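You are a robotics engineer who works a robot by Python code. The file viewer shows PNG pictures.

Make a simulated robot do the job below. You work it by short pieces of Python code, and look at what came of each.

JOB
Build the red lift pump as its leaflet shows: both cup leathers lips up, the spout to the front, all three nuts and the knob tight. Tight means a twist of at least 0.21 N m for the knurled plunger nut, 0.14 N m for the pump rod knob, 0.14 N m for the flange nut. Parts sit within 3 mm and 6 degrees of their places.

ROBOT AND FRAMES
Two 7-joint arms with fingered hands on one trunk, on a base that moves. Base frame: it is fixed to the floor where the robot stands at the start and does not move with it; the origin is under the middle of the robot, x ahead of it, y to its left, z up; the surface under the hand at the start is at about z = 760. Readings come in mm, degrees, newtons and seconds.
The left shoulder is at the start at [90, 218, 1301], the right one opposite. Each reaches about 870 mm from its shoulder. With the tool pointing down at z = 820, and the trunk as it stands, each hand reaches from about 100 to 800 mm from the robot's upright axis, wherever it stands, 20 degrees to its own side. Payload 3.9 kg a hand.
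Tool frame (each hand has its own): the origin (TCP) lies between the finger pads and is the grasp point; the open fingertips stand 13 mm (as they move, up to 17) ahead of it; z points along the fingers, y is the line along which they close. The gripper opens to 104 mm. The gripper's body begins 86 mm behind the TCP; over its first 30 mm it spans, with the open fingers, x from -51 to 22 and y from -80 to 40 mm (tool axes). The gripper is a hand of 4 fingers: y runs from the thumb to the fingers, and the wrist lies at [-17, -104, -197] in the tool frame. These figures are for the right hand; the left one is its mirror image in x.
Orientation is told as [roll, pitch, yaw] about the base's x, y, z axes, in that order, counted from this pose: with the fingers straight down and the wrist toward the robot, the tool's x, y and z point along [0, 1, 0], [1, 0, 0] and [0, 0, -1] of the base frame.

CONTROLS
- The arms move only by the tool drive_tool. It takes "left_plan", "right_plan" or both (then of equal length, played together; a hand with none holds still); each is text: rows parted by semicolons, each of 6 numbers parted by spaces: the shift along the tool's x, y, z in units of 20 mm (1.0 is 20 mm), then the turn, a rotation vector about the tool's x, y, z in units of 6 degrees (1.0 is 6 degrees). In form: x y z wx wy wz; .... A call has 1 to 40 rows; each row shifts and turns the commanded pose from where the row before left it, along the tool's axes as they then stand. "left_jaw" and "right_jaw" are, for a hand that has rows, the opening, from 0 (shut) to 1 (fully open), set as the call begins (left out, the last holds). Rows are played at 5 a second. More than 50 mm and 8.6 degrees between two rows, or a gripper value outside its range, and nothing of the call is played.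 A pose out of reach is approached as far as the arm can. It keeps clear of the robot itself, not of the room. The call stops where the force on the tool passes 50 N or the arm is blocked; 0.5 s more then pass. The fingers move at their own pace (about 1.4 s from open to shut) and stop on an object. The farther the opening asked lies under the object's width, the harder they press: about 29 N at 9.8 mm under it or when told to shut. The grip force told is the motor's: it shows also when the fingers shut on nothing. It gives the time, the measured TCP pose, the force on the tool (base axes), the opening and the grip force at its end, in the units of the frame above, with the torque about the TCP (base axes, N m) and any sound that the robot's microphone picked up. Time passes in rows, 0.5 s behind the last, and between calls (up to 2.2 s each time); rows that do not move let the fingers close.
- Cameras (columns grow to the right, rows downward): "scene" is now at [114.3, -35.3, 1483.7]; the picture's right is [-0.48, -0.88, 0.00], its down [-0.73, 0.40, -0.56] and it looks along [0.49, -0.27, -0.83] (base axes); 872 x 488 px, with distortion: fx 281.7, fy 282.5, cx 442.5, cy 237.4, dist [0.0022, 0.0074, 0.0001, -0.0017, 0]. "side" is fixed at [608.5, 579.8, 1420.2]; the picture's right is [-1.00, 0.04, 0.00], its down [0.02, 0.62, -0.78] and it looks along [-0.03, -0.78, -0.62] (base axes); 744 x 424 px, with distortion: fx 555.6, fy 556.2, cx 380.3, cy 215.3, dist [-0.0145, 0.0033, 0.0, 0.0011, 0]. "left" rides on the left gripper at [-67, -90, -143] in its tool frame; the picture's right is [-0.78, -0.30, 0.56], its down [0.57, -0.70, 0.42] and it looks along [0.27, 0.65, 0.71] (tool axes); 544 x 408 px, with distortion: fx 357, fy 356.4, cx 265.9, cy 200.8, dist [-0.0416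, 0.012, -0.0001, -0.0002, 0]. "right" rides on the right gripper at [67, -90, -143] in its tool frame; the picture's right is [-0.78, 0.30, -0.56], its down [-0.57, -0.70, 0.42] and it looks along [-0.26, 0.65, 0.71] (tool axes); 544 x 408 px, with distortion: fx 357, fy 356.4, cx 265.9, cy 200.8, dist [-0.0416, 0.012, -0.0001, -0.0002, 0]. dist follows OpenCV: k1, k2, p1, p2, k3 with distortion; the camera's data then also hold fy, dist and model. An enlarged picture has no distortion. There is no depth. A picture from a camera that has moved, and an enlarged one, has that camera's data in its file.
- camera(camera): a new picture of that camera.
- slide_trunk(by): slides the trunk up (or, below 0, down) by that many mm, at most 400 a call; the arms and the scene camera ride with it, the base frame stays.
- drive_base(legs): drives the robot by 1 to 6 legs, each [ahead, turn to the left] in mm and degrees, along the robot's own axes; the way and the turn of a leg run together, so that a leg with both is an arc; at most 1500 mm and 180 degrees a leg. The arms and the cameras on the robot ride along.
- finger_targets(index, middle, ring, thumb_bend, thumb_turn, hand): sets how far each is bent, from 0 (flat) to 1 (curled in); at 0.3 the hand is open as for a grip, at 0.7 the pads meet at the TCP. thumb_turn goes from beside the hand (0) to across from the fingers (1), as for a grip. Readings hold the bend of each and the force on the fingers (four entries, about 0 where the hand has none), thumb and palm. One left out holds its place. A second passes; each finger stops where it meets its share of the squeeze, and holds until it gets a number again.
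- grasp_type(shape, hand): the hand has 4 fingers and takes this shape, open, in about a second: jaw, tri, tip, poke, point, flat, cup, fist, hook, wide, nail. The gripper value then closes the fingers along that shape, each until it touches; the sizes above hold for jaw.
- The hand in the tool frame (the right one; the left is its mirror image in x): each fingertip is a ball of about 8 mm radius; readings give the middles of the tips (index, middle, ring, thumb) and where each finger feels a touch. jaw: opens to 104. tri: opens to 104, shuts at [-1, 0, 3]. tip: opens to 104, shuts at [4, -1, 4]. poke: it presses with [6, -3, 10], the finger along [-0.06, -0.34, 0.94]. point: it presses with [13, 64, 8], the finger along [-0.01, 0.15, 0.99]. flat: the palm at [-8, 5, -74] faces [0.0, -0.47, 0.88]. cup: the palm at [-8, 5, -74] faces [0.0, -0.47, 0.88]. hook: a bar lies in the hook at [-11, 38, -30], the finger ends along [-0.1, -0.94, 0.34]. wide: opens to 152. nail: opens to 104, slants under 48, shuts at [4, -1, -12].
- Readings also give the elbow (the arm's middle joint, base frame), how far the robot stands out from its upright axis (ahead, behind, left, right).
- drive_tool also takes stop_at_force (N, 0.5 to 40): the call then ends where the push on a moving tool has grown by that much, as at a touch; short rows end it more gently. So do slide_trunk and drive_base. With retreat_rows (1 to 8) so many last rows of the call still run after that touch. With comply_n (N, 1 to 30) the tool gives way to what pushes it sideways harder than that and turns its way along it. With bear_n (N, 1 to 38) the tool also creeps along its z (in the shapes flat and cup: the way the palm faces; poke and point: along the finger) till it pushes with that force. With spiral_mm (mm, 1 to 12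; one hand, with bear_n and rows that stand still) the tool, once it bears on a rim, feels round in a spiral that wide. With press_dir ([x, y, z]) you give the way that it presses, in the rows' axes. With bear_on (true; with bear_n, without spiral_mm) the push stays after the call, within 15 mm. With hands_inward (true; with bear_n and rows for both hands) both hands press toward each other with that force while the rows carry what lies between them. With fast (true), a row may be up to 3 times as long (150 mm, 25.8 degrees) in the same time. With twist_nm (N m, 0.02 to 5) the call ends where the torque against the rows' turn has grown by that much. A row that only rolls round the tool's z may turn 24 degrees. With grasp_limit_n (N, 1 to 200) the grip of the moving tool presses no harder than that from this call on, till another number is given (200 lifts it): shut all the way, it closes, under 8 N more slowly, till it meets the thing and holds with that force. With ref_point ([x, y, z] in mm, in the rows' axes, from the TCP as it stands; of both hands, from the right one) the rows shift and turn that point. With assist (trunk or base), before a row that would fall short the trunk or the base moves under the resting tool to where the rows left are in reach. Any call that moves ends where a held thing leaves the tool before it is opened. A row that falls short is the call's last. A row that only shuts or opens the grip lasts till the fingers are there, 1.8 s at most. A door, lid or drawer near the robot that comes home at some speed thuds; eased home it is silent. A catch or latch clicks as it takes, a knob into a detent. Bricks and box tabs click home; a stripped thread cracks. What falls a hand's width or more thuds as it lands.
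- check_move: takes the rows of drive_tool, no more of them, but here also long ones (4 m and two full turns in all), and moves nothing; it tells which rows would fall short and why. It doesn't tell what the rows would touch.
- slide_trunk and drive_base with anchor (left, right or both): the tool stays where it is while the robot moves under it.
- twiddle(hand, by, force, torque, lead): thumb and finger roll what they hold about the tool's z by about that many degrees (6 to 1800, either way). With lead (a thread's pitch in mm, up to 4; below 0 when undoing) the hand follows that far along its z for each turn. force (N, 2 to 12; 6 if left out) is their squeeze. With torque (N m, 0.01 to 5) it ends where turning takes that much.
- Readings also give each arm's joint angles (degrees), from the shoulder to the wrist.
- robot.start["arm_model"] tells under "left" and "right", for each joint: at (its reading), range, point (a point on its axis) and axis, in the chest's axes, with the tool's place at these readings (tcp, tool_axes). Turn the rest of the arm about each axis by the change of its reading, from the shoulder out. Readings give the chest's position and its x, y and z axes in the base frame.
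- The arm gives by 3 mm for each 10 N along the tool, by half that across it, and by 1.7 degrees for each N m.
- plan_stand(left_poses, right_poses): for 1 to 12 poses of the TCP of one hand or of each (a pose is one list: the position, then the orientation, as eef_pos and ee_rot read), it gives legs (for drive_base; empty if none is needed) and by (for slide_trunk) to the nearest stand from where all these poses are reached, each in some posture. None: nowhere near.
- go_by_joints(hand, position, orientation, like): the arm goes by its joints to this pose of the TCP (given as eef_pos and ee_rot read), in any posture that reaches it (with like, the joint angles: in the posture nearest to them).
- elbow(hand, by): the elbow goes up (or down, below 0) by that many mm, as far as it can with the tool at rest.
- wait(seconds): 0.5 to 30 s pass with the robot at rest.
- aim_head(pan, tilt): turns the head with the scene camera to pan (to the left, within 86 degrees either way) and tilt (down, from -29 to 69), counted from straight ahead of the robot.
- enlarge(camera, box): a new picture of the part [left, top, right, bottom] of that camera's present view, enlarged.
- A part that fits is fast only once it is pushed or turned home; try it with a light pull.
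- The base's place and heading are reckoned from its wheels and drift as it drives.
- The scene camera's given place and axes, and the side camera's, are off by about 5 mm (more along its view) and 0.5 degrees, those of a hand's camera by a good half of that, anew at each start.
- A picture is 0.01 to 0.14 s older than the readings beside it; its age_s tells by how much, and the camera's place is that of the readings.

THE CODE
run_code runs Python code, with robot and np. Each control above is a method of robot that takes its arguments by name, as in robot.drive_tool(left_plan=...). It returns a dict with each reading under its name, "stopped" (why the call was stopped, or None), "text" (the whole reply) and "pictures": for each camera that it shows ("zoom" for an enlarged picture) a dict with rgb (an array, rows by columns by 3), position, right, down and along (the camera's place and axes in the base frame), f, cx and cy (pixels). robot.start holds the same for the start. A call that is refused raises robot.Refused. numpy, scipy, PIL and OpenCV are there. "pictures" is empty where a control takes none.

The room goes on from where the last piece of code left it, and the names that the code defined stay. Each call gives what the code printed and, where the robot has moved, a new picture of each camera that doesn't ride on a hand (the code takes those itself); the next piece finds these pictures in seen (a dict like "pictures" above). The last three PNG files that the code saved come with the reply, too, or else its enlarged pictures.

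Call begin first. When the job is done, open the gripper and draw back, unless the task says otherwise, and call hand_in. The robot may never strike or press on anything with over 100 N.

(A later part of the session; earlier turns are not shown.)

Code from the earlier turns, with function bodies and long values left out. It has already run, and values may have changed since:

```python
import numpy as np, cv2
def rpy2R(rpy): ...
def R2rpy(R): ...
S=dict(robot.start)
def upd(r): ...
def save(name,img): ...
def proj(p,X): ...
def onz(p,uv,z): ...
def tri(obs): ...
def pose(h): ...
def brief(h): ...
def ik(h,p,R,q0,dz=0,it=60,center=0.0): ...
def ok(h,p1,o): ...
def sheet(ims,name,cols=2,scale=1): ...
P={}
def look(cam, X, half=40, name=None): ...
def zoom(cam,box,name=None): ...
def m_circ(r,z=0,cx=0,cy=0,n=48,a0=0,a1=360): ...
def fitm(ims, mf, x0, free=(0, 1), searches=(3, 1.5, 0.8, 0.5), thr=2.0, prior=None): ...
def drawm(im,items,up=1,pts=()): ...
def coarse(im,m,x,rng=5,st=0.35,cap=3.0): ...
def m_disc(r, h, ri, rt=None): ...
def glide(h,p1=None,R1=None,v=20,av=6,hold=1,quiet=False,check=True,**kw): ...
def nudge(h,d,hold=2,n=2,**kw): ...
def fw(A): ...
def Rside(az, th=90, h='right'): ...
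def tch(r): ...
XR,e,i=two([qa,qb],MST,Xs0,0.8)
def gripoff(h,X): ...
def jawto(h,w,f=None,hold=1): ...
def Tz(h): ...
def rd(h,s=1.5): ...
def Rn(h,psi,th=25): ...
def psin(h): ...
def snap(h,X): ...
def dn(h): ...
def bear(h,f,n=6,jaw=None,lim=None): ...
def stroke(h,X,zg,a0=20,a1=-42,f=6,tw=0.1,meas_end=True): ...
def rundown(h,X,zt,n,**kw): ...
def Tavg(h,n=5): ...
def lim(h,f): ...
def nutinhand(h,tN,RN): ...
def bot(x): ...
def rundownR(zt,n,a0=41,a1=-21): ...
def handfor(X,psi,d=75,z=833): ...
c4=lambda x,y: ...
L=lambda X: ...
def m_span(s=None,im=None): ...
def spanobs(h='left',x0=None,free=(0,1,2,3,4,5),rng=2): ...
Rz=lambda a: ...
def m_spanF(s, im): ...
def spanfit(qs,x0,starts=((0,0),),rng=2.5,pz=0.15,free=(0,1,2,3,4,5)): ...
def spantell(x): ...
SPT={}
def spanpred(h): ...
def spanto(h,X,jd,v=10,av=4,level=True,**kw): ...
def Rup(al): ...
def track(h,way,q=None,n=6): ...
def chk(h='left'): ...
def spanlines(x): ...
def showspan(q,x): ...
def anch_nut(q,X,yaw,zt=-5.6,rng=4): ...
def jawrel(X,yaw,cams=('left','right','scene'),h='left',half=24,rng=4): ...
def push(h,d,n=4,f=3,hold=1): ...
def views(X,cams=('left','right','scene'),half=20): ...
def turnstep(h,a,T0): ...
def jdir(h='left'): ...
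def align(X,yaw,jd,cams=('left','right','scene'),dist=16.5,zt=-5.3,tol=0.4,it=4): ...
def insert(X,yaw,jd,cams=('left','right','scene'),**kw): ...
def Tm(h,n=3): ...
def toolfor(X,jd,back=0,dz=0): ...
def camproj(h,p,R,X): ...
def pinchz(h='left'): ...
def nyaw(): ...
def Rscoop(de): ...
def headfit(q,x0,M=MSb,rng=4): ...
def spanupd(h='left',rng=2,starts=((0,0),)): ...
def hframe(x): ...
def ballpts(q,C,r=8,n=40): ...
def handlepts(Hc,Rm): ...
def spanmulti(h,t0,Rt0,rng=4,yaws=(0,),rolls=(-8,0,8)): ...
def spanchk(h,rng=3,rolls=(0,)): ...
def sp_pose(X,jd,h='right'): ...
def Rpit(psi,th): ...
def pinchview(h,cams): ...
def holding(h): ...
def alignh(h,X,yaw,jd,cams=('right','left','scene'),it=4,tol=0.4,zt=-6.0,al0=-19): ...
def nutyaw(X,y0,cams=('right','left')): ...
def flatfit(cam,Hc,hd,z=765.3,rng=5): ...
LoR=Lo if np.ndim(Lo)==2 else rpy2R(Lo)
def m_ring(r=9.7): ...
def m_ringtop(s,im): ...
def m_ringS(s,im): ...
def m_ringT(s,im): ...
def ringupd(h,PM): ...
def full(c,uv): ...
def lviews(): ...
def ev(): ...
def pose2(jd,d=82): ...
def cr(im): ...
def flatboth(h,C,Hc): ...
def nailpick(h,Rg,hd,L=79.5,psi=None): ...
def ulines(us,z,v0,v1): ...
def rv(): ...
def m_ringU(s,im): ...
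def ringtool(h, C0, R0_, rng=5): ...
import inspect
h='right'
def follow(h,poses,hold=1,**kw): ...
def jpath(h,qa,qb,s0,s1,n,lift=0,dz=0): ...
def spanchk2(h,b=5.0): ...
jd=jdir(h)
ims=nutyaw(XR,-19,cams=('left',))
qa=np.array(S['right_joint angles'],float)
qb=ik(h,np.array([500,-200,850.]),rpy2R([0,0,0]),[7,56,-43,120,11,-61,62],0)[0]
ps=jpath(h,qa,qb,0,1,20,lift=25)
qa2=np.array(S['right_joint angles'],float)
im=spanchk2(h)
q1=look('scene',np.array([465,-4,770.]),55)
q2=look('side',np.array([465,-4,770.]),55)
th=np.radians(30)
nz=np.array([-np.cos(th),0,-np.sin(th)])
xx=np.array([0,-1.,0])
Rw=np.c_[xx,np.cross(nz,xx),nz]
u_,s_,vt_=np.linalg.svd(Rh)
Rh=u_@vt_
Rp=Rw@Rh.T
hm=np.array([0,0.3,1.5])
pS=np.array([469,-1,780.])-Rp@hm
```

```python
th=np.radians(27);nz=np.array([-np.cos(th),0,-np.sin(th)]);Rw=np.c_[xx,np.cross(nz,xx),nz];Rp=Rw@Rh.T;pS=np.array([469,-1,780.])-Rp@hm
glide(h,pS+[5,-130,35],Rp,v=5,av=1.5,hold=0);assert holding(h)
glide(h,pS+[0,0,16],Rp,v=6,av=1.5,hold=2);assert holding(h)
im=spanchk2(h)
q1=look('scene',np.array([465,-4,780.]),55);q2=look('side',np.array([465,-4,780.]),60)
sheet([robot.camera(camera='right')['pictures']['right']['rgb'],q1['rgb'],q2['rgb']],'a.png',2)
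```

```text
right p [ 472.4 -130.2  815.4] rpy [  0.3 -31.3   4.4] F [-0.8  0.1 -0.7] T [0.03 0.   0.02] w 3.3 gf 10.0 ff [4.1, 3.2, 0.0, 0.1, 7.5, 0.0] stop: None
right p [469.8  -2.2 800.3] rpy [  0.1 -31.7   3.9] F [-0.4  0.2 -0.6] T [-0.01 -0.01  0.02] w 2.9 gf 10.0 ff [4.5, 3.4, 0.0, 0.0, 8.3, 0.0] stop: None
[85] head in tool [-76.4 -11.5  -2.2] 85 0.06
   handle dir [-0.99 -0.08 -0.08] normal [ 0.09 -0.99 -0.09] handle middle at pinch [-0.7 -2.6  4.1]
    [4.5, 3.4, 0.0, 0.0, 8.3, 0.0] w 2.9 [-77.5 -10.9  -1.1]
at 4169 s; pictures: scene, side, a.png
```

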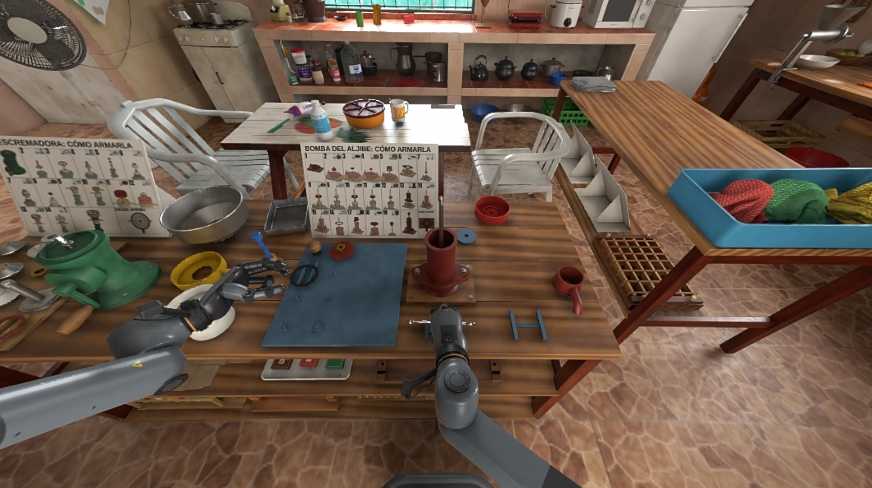

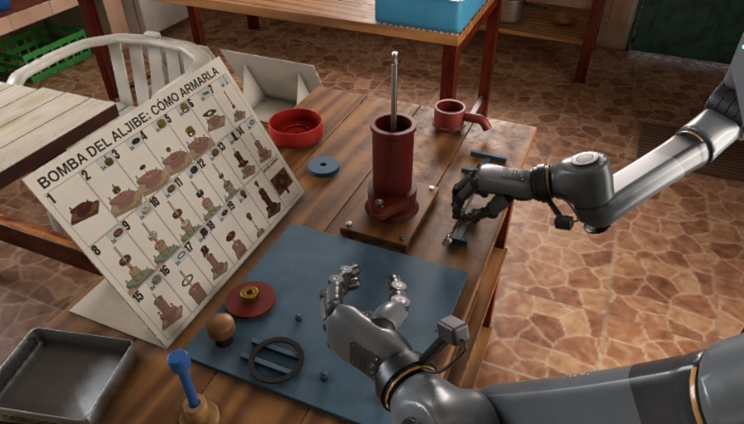

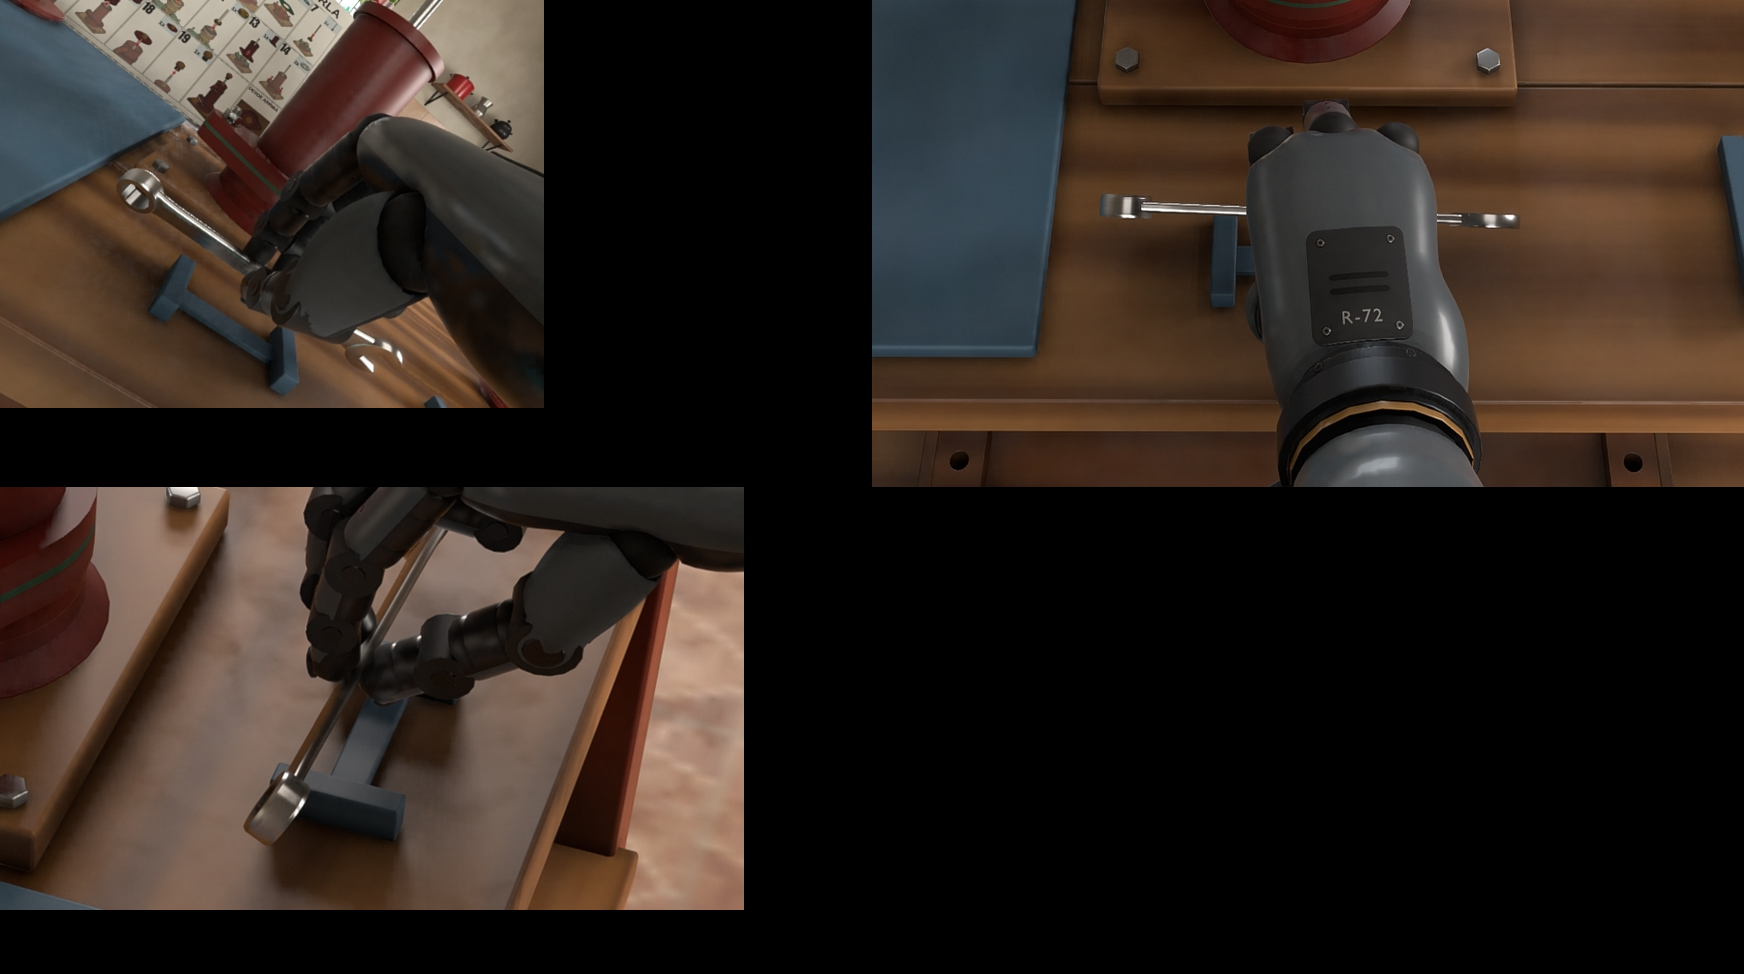

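```python
p,R=pose(h)
glide(h,p+[-1,0,-10],Rz(2)@R,v=3,av=1,hold=2)
r=push(h,[0,0,-11],n=14,f=1.5)
q2=look('side',np.array([465,-4,780.]),50)
sheet([robot.camera(camera='right')['pictures']['right']['rgb'],q2['rgb']],'a.png',2);print(tch(S))
```

```text
right p [468.2  -0.6 789.5] rpy [ -0.  -31.8   6.2] F [0.9 0.9 0.1] T [ 0.03  0.   -0.01] w 2.9 gf 10.1 ff [4.7, 3.4, 0.0, 0.0, 8.3, 0.1] stop: None
right p [468.5  -1.6 782.6] rpy [  0.2 -31.7   6. ] F [-0.2  0.5  0. ] T [-0.02  0.05  0.02] w 1.1 gf 10.3 ff [4.4, 3.4, 0.0, 0.1, 7.7, 0.0] stop: stopped in row 11 (right hand): the force on the tool changed by as much as was asked; the commanded pose now lies on the row's line, as far along as the tool got
['right_touch: [[8.1, 3.1, 2.7], [-10.8, 2.4, 5.1], -, [0.3, -2.2, 3.1]]']
at 4174 s; pictures: scene, side, a.png
```

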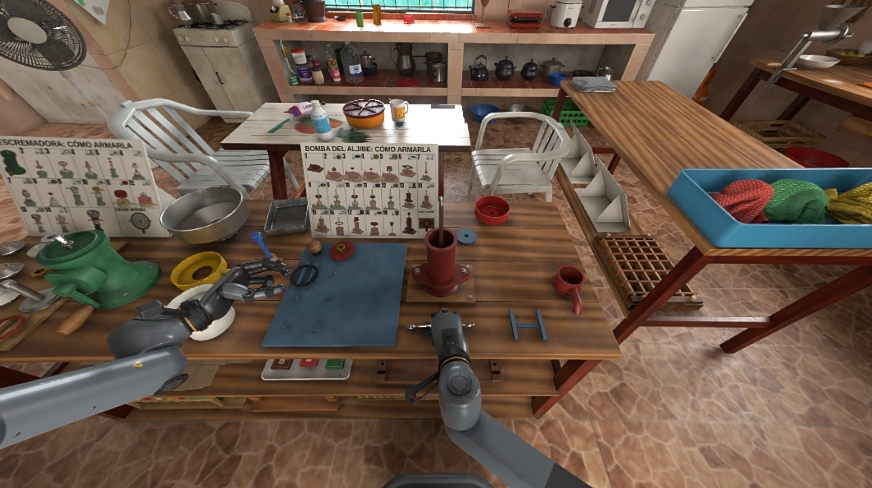

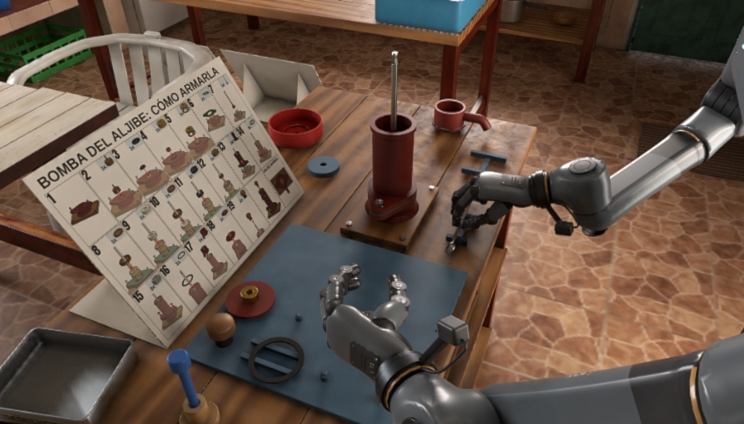

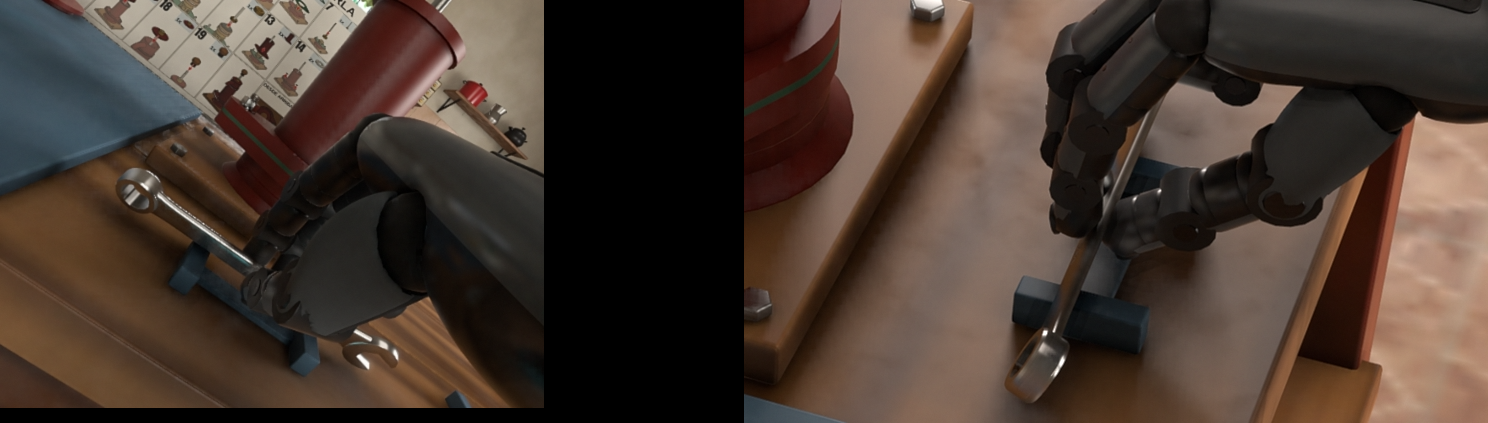

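```python
print(Tm(h,2)[1])
nudge(h,[0,0,-0.5],hold=2);print(Tm(h,2)[1])
lim(h,4)
jawto(h,0.13,hold=3);brief(h);print(tch(S))
q2=look('side',np.array([465,-4,780.]),50)
sheet([robot.camera(camera='right')['pictures']['right']['rgb'],q2['rgb']],'a.png',2)
```

```text
[ 0.12 -0.36  0.06]
[-0.06 -0.04 -0.29]
right p [467.7  -1.6 781.8] rpy [  0.1 -31.6   6. ] F [-0.4  0.  -0.9] T [0.   0.   0.01] w 14.4 gf 0.1 ff [0.0, 0.0, 0.0, 0.1, 0.1, 0.1] stop: None
[]
at 4179 s; pictures: scene, side, a.png
```

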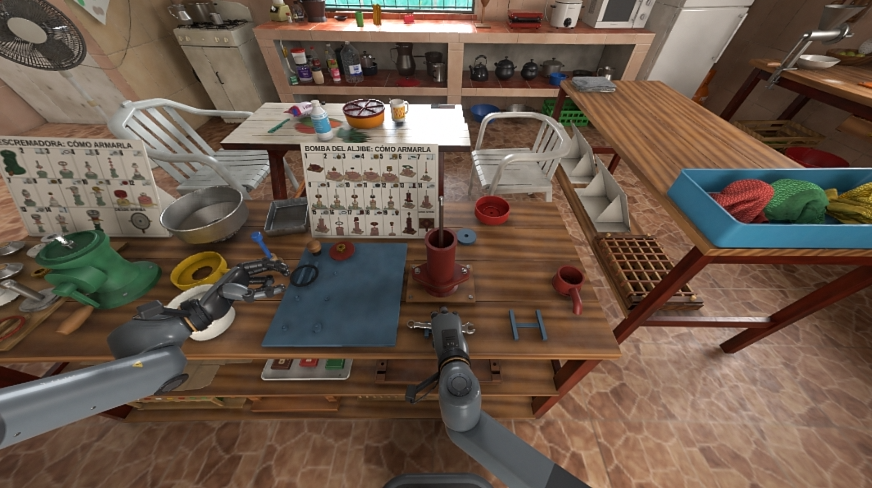

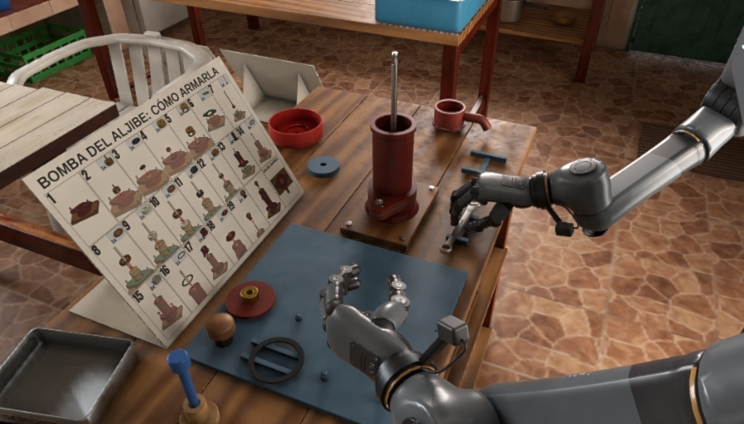

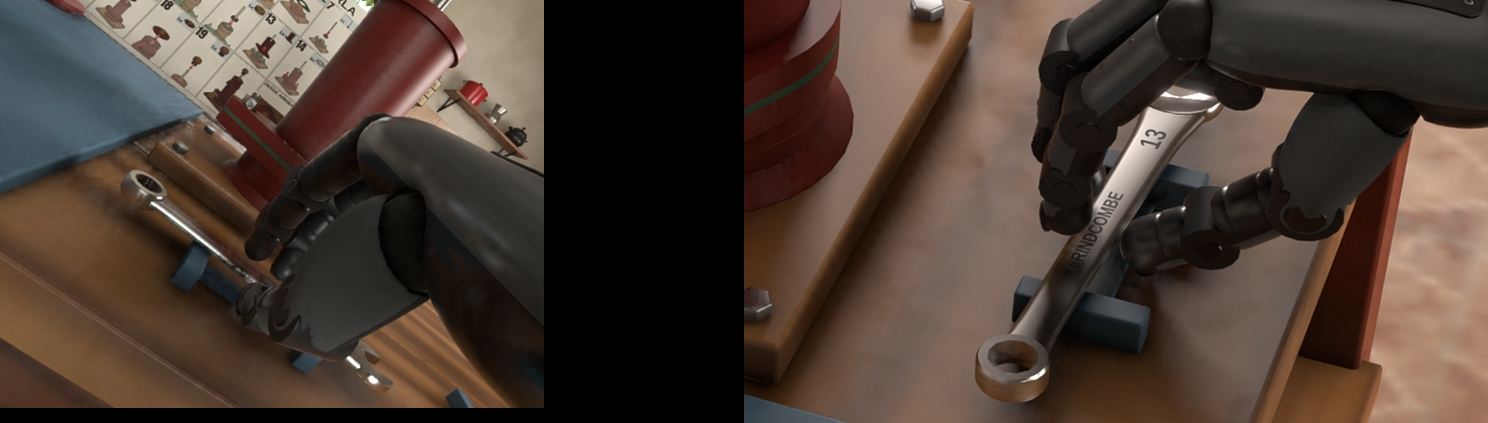

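```python
push(h,[-3,0,14],n=8,f=2)
p,R=pose(h);glide(h,p+[0,0,40],v=8)
glide(h,(480,-170,930),[0,0,0],v=20)
q1=look('scene',np.array([465,-4,780.]),55);q2=look('side',np.array([465,-4,780.]),60)
print(onz(q1,(436,244),777))
sheet([q1['rgb'],q2['rgb']],'a.png',2)
```

```text
right p [464.8  -1.7 796.1] rpy [  0.1 -31.7   6. ] F [-0.6  0.4  0. ] T [0.01 0.   0.01] w 15.5 gf 0.1 ff [0.0, 0.1, 0.0, 0.0, 0.1, 0.1] stop: None
right p [464.4  -1.6 835.1] rpy [  0.2 -31.7   6. ] F [-0.3 -0.1  0.7] T [-0.    0.01 -0.01] w 15.5 gf 0.0 ff [0.0, 0.0, 0.0, 0.0, 0.0, 0.0] stop: None
right p [ 481.2 -168.8  931.8] rpy [-0.1 -0.2  0.1] F [-1.1 -0.7 -0.2] T [0.02 0.01 0.04] w 15.5 gf 0.0 ff [0.1, 0.0, 0.1, 0.0, 0.0, 0.0] stop: None
[465.49  -4.43 777.  ]
at 4187 s; pictures: scene, side, a.png
```

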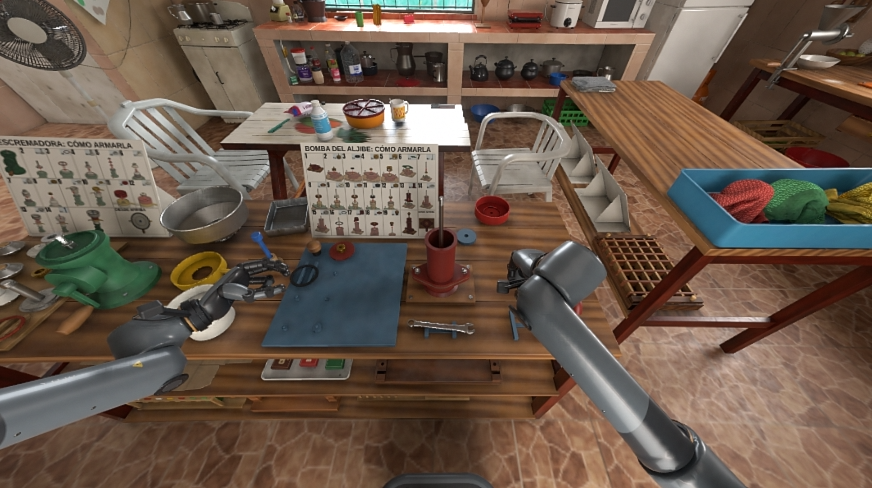

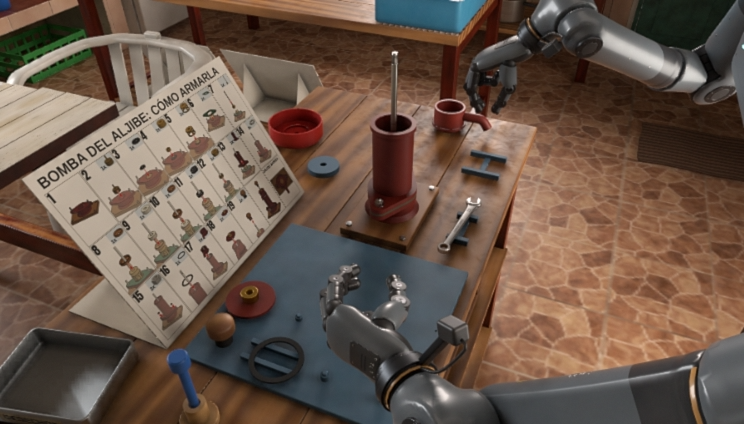

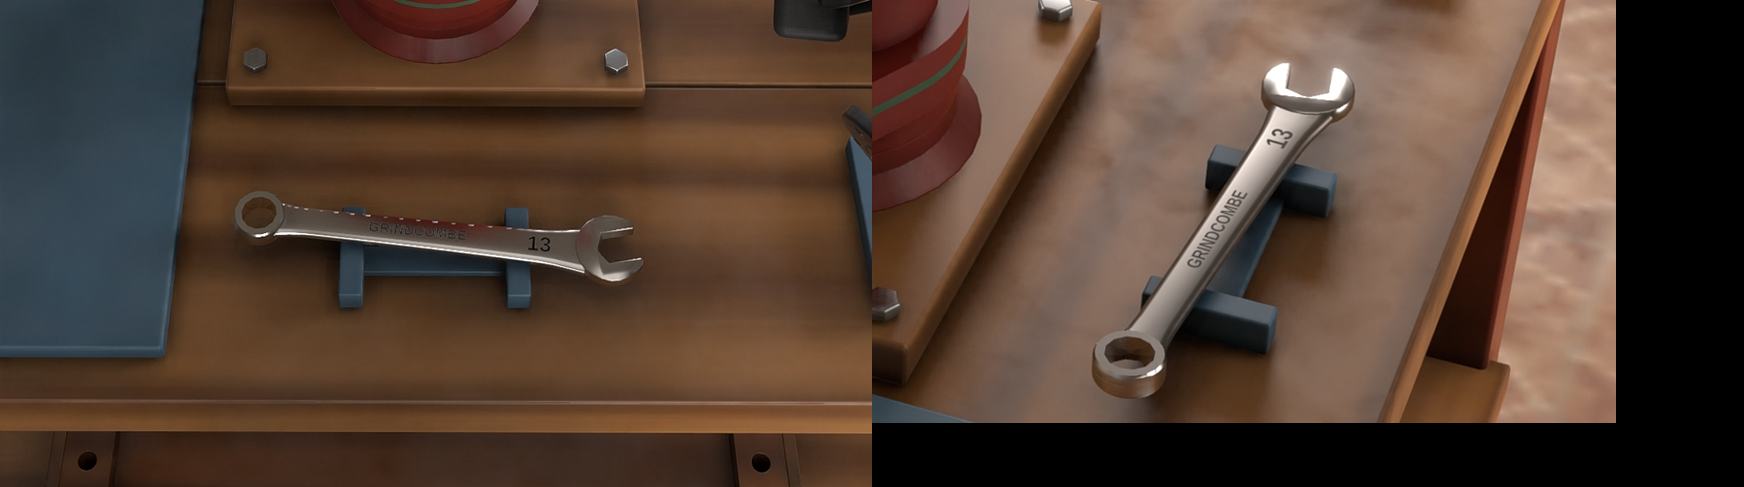

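```python
print({k:np.round(v,1) if isinstance(v,np.ndarray) else v for k,v in P.items()})
q=zoom('side',[90,210,300,330]);
q2=look('side',np.array([625,388,778.]),45);q3=look('scene',np.array([670,350,778.]),70)
sheet([q['rgb'],q2['rgb'],q3['rgb']],'a.png',2)
```

```text
{'cage': array([720.8, 224.4, 803. ,  25.9]), 'cage_i': array([720.6, 224. , 802.3,   6.6]), 'weight': array([710.9, 169.7, 781.8,  12.9]), 'weight_i': array([710.9, 169.1, 781.2,   3.3]), 'lidhub': array([721.2, 303.9, 794.8,  13.4]), 'lidhub_i': array([721.2, 304. , 794.9,   5.1]), 'white': array([551. , 145. , 786.3,  24.1]), 'white_i': array([550.9, 144.9, 785.4,   8.4]), 'black': array([495.6, 224.8, 784.3,  23.9]), 'black_i': array([495.6, 224.6, 783.3,   8.5]), 'knurl': array([561.5, 219. , 783.1,  15.6]), 'knurl_i': array([561.5, 219. , 783.4,   8.3]), 'cup1': array([633.4, 188.3, 782.1,  30.4]), 'cup1_i': array([633.6, 188.5, 783.1,  26.7]), 'cup2': array([466.1, 145.2, 782.3,  30.4]), 'cup2_i': array([466.2, 145.4, 783.4,  26.7]), 'disc': array([466.5, 305. , 782.1,  18. ]), 'seat': array([512.9, 379. , 788.7,  20. ]), 'nut1': array([632.6, 290.8, 780.7,   3.6]), 'nut2': array([554.9, 290.6, 779.5,   3.8]), 'w1': array([558.1, 369.6, 771.9,   8.2]), 'w1_i': array([558.1, 369.6, 772. ,   4. ]), 'w2': array([515.1, 332.8, 772.1,   8.2]), 'w2_i': array([515.1, 332.9, 772.1,   4. ]), 'ring': array([625. , 388.3, 779.8,  39.5]), 'ring_i': array([624.4, 388. , 780.1,  30.3]), 'cup1_h': array([633.4, 188.4, 773.2,   8.3]), 'cup2_h': array([466.1, 145.3, 773.4,   8.3]), 'lid': array([719.1, 303.3, 784. ,  37.7]), 'base': array([605.5,  -5. , 812.2,  20.7]), 'cyl_o': array([ 644.4, -210.3,  900.2,   39.8]), 'cyl_i': array([ 644.6, -210.4,  899.2,   30.9]), 'gask': array([ 480.6, -229.6,  774.6,   26.8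]), 'spout_o': array([ 601.6, -366.6,  814.7,   36. ]), 'spout_i': array([ 602.5, -367.8,  813.2,   30.9]), 'plun': array([793.2, -89.9, 791.8,  23.1]), 'cylhL': array([ 655.8, -147.5,  770.3,    4.4]), 'cylhR': array([ 634.8, -274.2,  769.8,    4.5]), 'gaskL': array([ 480.1, -165.6,  775.6,    4.5]), 'gaskR': array([ 480.5, -293.6,  775.1,    5. ])}
at 4187 s; pictures: a.png
```

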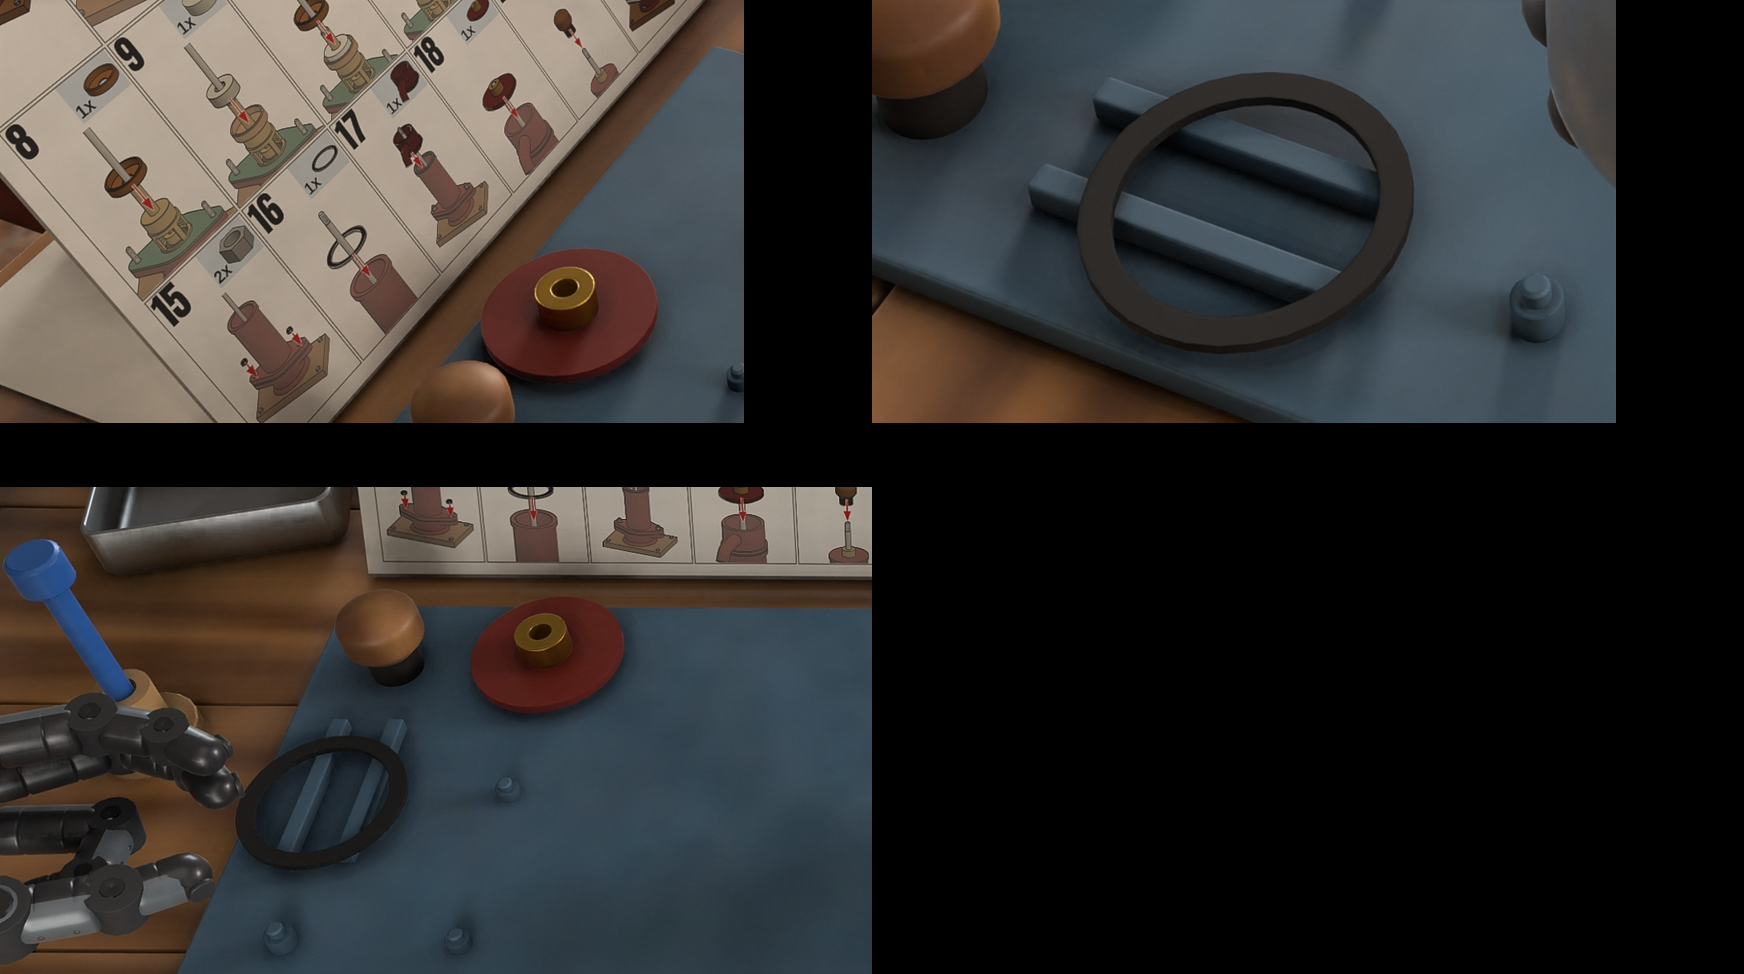

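```python
h='left'
upd(robot.grasp_type(shape='tip',hand='left'));print(S['left_fingertips'],S['left_gripper_width'])
Rr=Rside(-50,26,'left');print(R2rpy(Rr))
track(h,[((590,370,900),Rr),((625,388,850),Rr),((625,388,781),Rr)])
print(ok(h,(590,370,900),Rr))
```

```text
[[-11.8, 57.0, 2.8], [11.7, -3.0, -40.4], [30.3, -7.0, -54.9], [-0.5, -58.8, 1.7]] 95.1
[-26.   0.  40.]
    0.5 [-14.  73. -13. 112.  67. -13.  65.] 0.0 32 [  52.  497. 1150.]
    1.0 [  1.  56. -18. 108.  23. -53.  85.] 0.0 36 [ 104.  456. 1072.]
    0.5 [  4.  53. -20. 101.  22. -49.  83.] 0.0 43 [ 118.  448. 1063.]
    1.0 [  8.  51. -23.  93.  22. -45.  82.] 0.0 51 [ 134.  438. 1056.]
    0.5 [  8.  48. -24.  88.  19. -41.  82.] 0.0 56 [ 137.  426. 1044.]
    1.0 [  9.  44. -26.  82.  16. -37.  82.] 0.0 62 [ 141.  413. 1032.]
True
at 4188 s; pictures: scene, side
```

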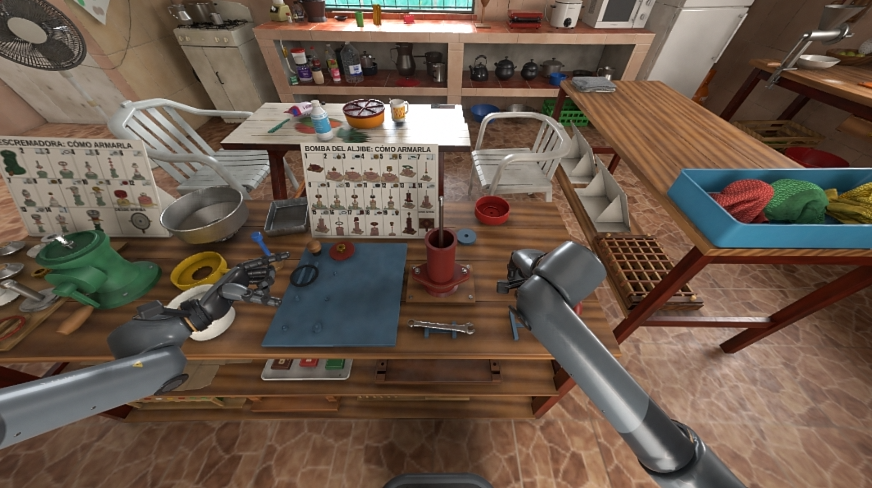

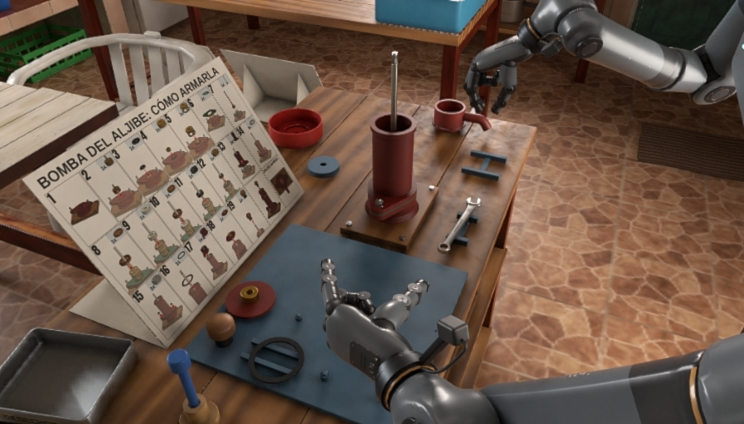

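```python
jawto(h,1.0,hold=2);print(S['left_fingertips'],S['left_gripper_width'])
glide(h,(590,370,910),Rr,v=20)
glide(h,(600,388,835),Rr,v=12,hold=2)
C=np.array([624.7,388.2,780.])
qs=[look(c,C,48) for c in ('left','side','scene')]
sheet([robot.camera(camera='left')['pictures']['left']['rgb']]+[q['rgb'] for q in qs],'a.png',2)
```

```text
[[-11.8, 58.0, 2.1], [11.7, -3.3, -46.0], [30.3, -7.0, -54.9], [0.3, -59.8, 1.1]] 92.3
left p [591.8 369.5 909.6] rpy [-26.1   0.4  40.2] F [-0.2 -0.4 -0.7] T [0.02 0.03 0.  ] w 92.3 gf 0.1 ff [0.0, 0.1, 0.0, 0.0, 0.1, 0.0] stop: None
left p [600.3 388.7 833.5] rpy [-25.9  -0.2  39.6] F [ 0.9  0.1 -0.4] T [ 0.01  0.01 -0.04] w 92.3 gf 0.0 ff [0.0, 0.0, 0.0, 0.0, 0.1, 0.1] stop: None
at 4195 s; pictures: scene, side, a.png
```

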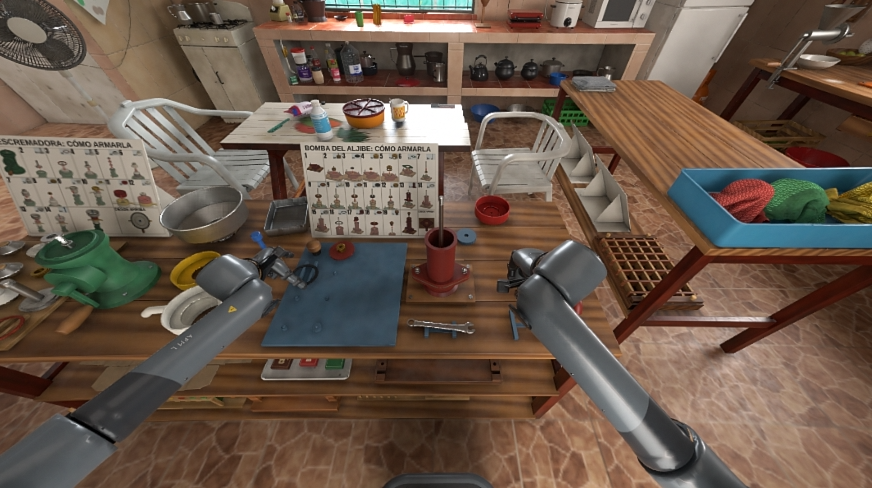

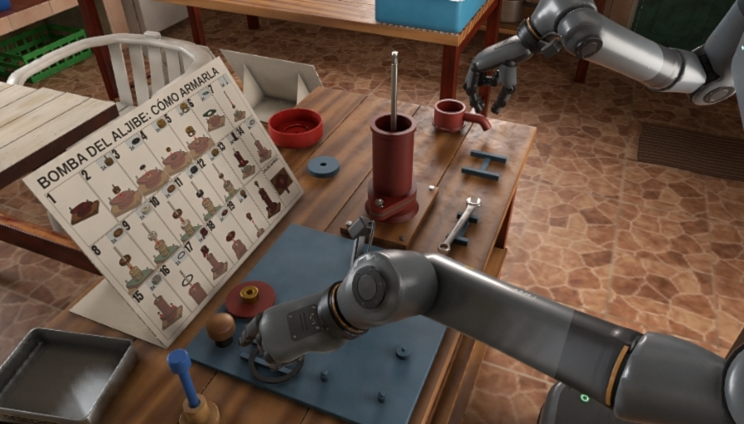

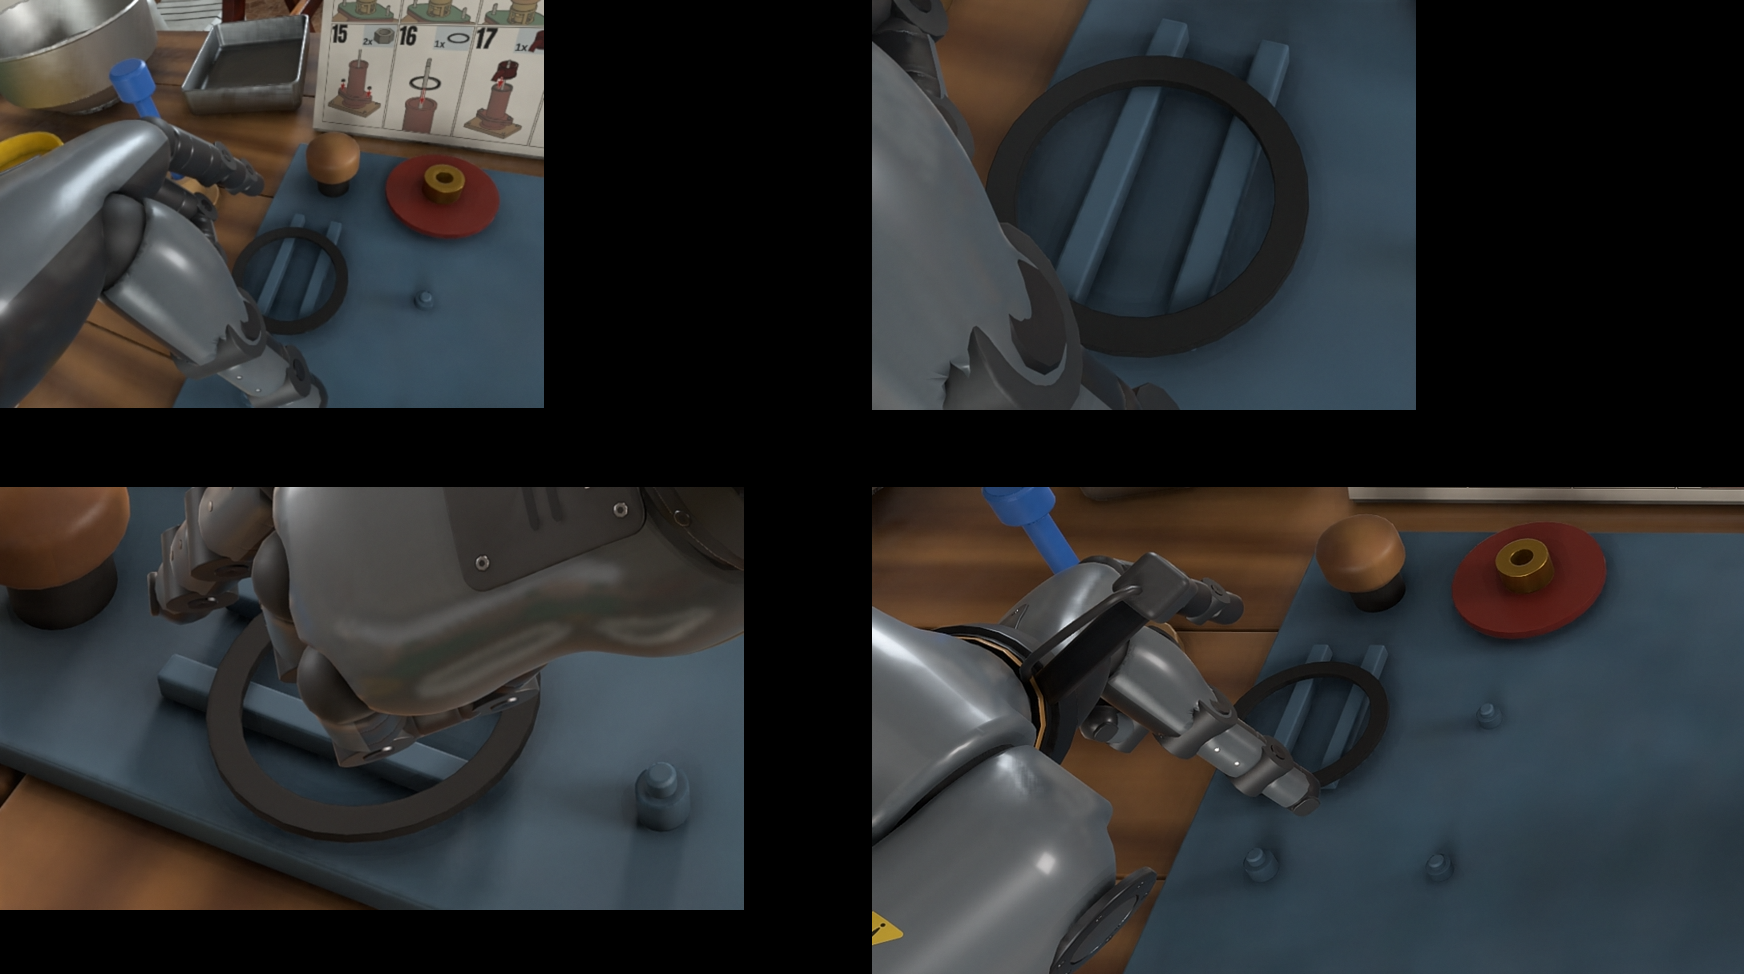

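```python
def m_ringB(s,im):
    F_=m_disc(s[0],s[1],s[2]);F_.at=m_ringB.at;return F_(0,im)
m_ringB.at=C
def mring(s,im):
    v=im['position']-mring.at;a=np.degrees(np.arctan2(v[1],v[0]))
    return np.vstack([m_circ(s[0],n=60),m_circ(s[2],n=48),m_circ(s[0],-s[1],n=24,a0=a-60,a1=a+60),m_circ(s[2],-s[1],n=24,a0=a+120,a1=a+240)])
mring.at=C
obs=[];ims=[]
for q in [qs[0],q2,q3]:
    x0=coarse(q,mring,np.r_[C,0,0,0,39.6,2.5,31],4)
    x,n,m=fitm([q],mring,x0,free=(0,1,6,7,8),searches=(1.2,.8,.5,.3));print(x.round(1),n,m);obs.append((q,proj(q,x[:3])));ims.append(drawm(q,[(mring,x)]))
print(tri(obs))
sheet(ims,'a.png',2)
```

```text
[626.6 389.2 780.    0.    0.    0.   39.    3.4  31.3] 116 0.07
[625.5 387.5 780.    0.    0.    0.   38.8   3.1  31.1] 148 0.05
[625.8 390.3 780.    0.    0.    0.   38.9   3.1  31.1] 114 0.08
(array([624.74, 388.79, 782.21]), [0.84, 0.29, 0.6])
at 4195 s; pictures: a.png
```

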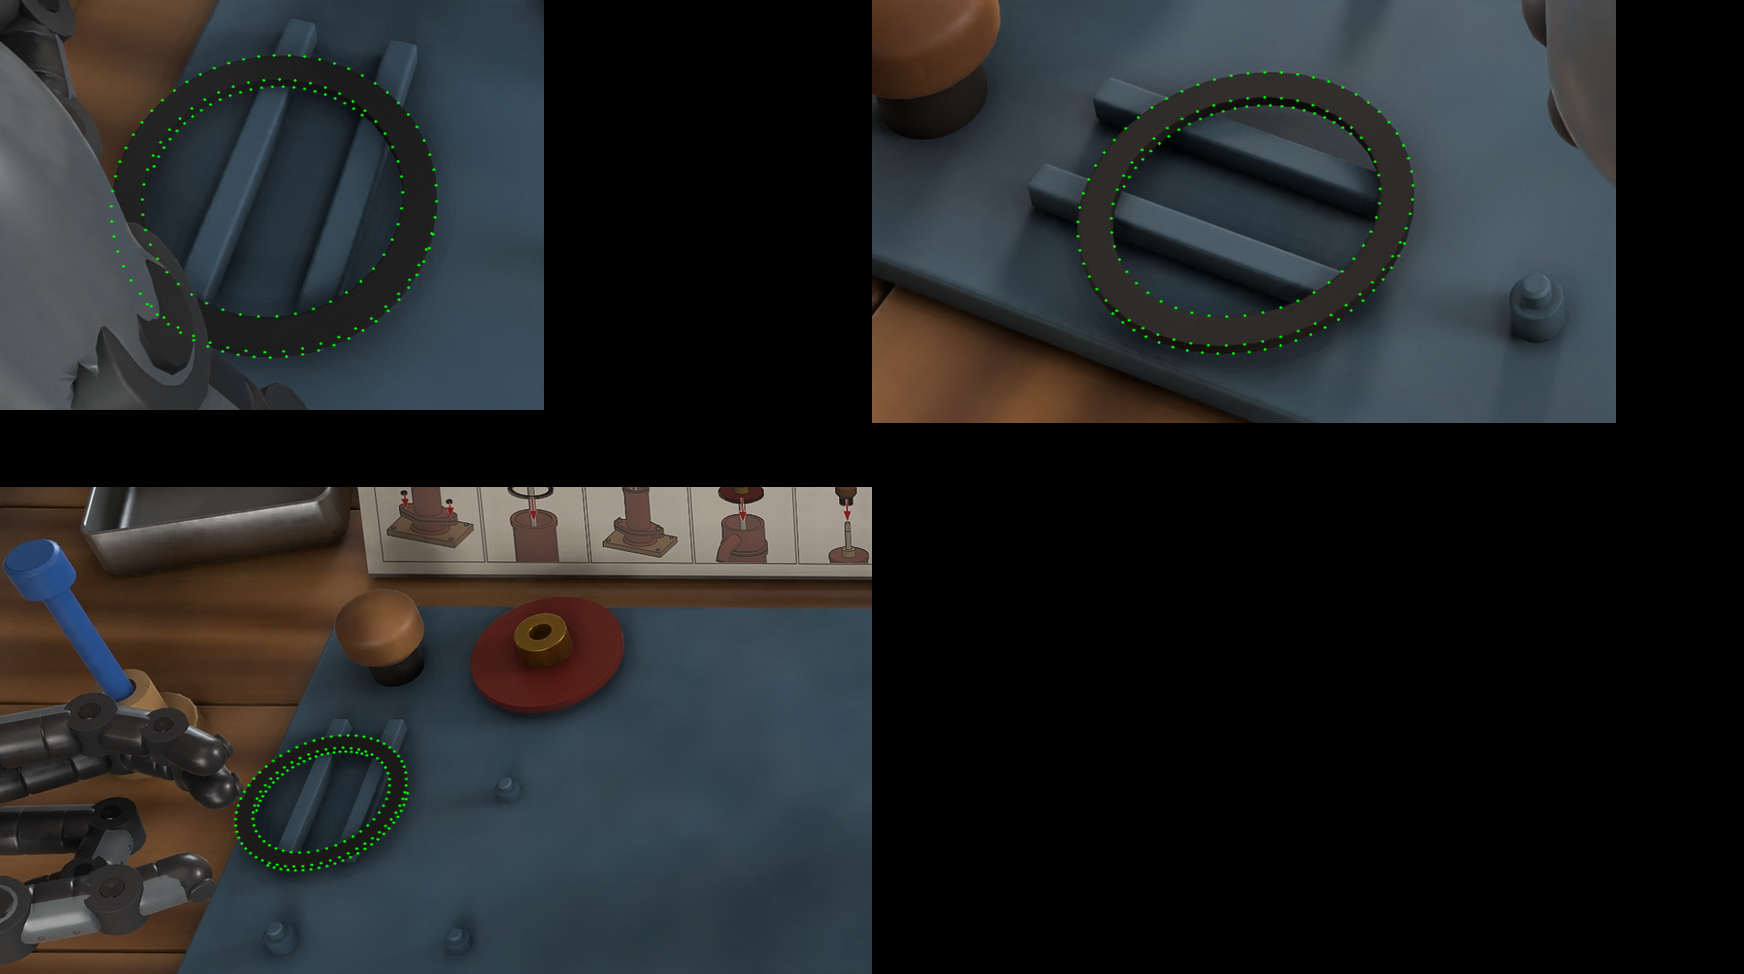

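```python
for j in (0.9,0.8,0.72):
    jawto(h,j,f=6,hold=4);t=np.array(S['left_fingertips']);print(j,S['left_gripper_width'],t.tolist(),np.linalg.norm(t[0]-t[3]).round(1))
save('a.png',robot.camera(camera='left')['pictures']['left']['rgb'])
```

```text
0.9 90.4 [[-11.2, 54.2, 4.5], [11.7, -3.3, -46.0], [30.3, -7.0, -54.9], [0.6, -55.1, 1.9]] 110.0
0.8 83.1 [[-10.8, 47.8, 4.6], [11.7, -3.3, -46.0], [30.3, -7.0, -54.9], [-0.2, -50.7, 2.6]] 99.1
0.72 73.8 [[-10.9, 44.2, 3.5], [10.7, -4.7, -45.5], [30.3, -7.0, -54.9], [-0.9, -45.5, 3.5]] 90.3
at 4200 s; pictures: scene, side, a.png
```

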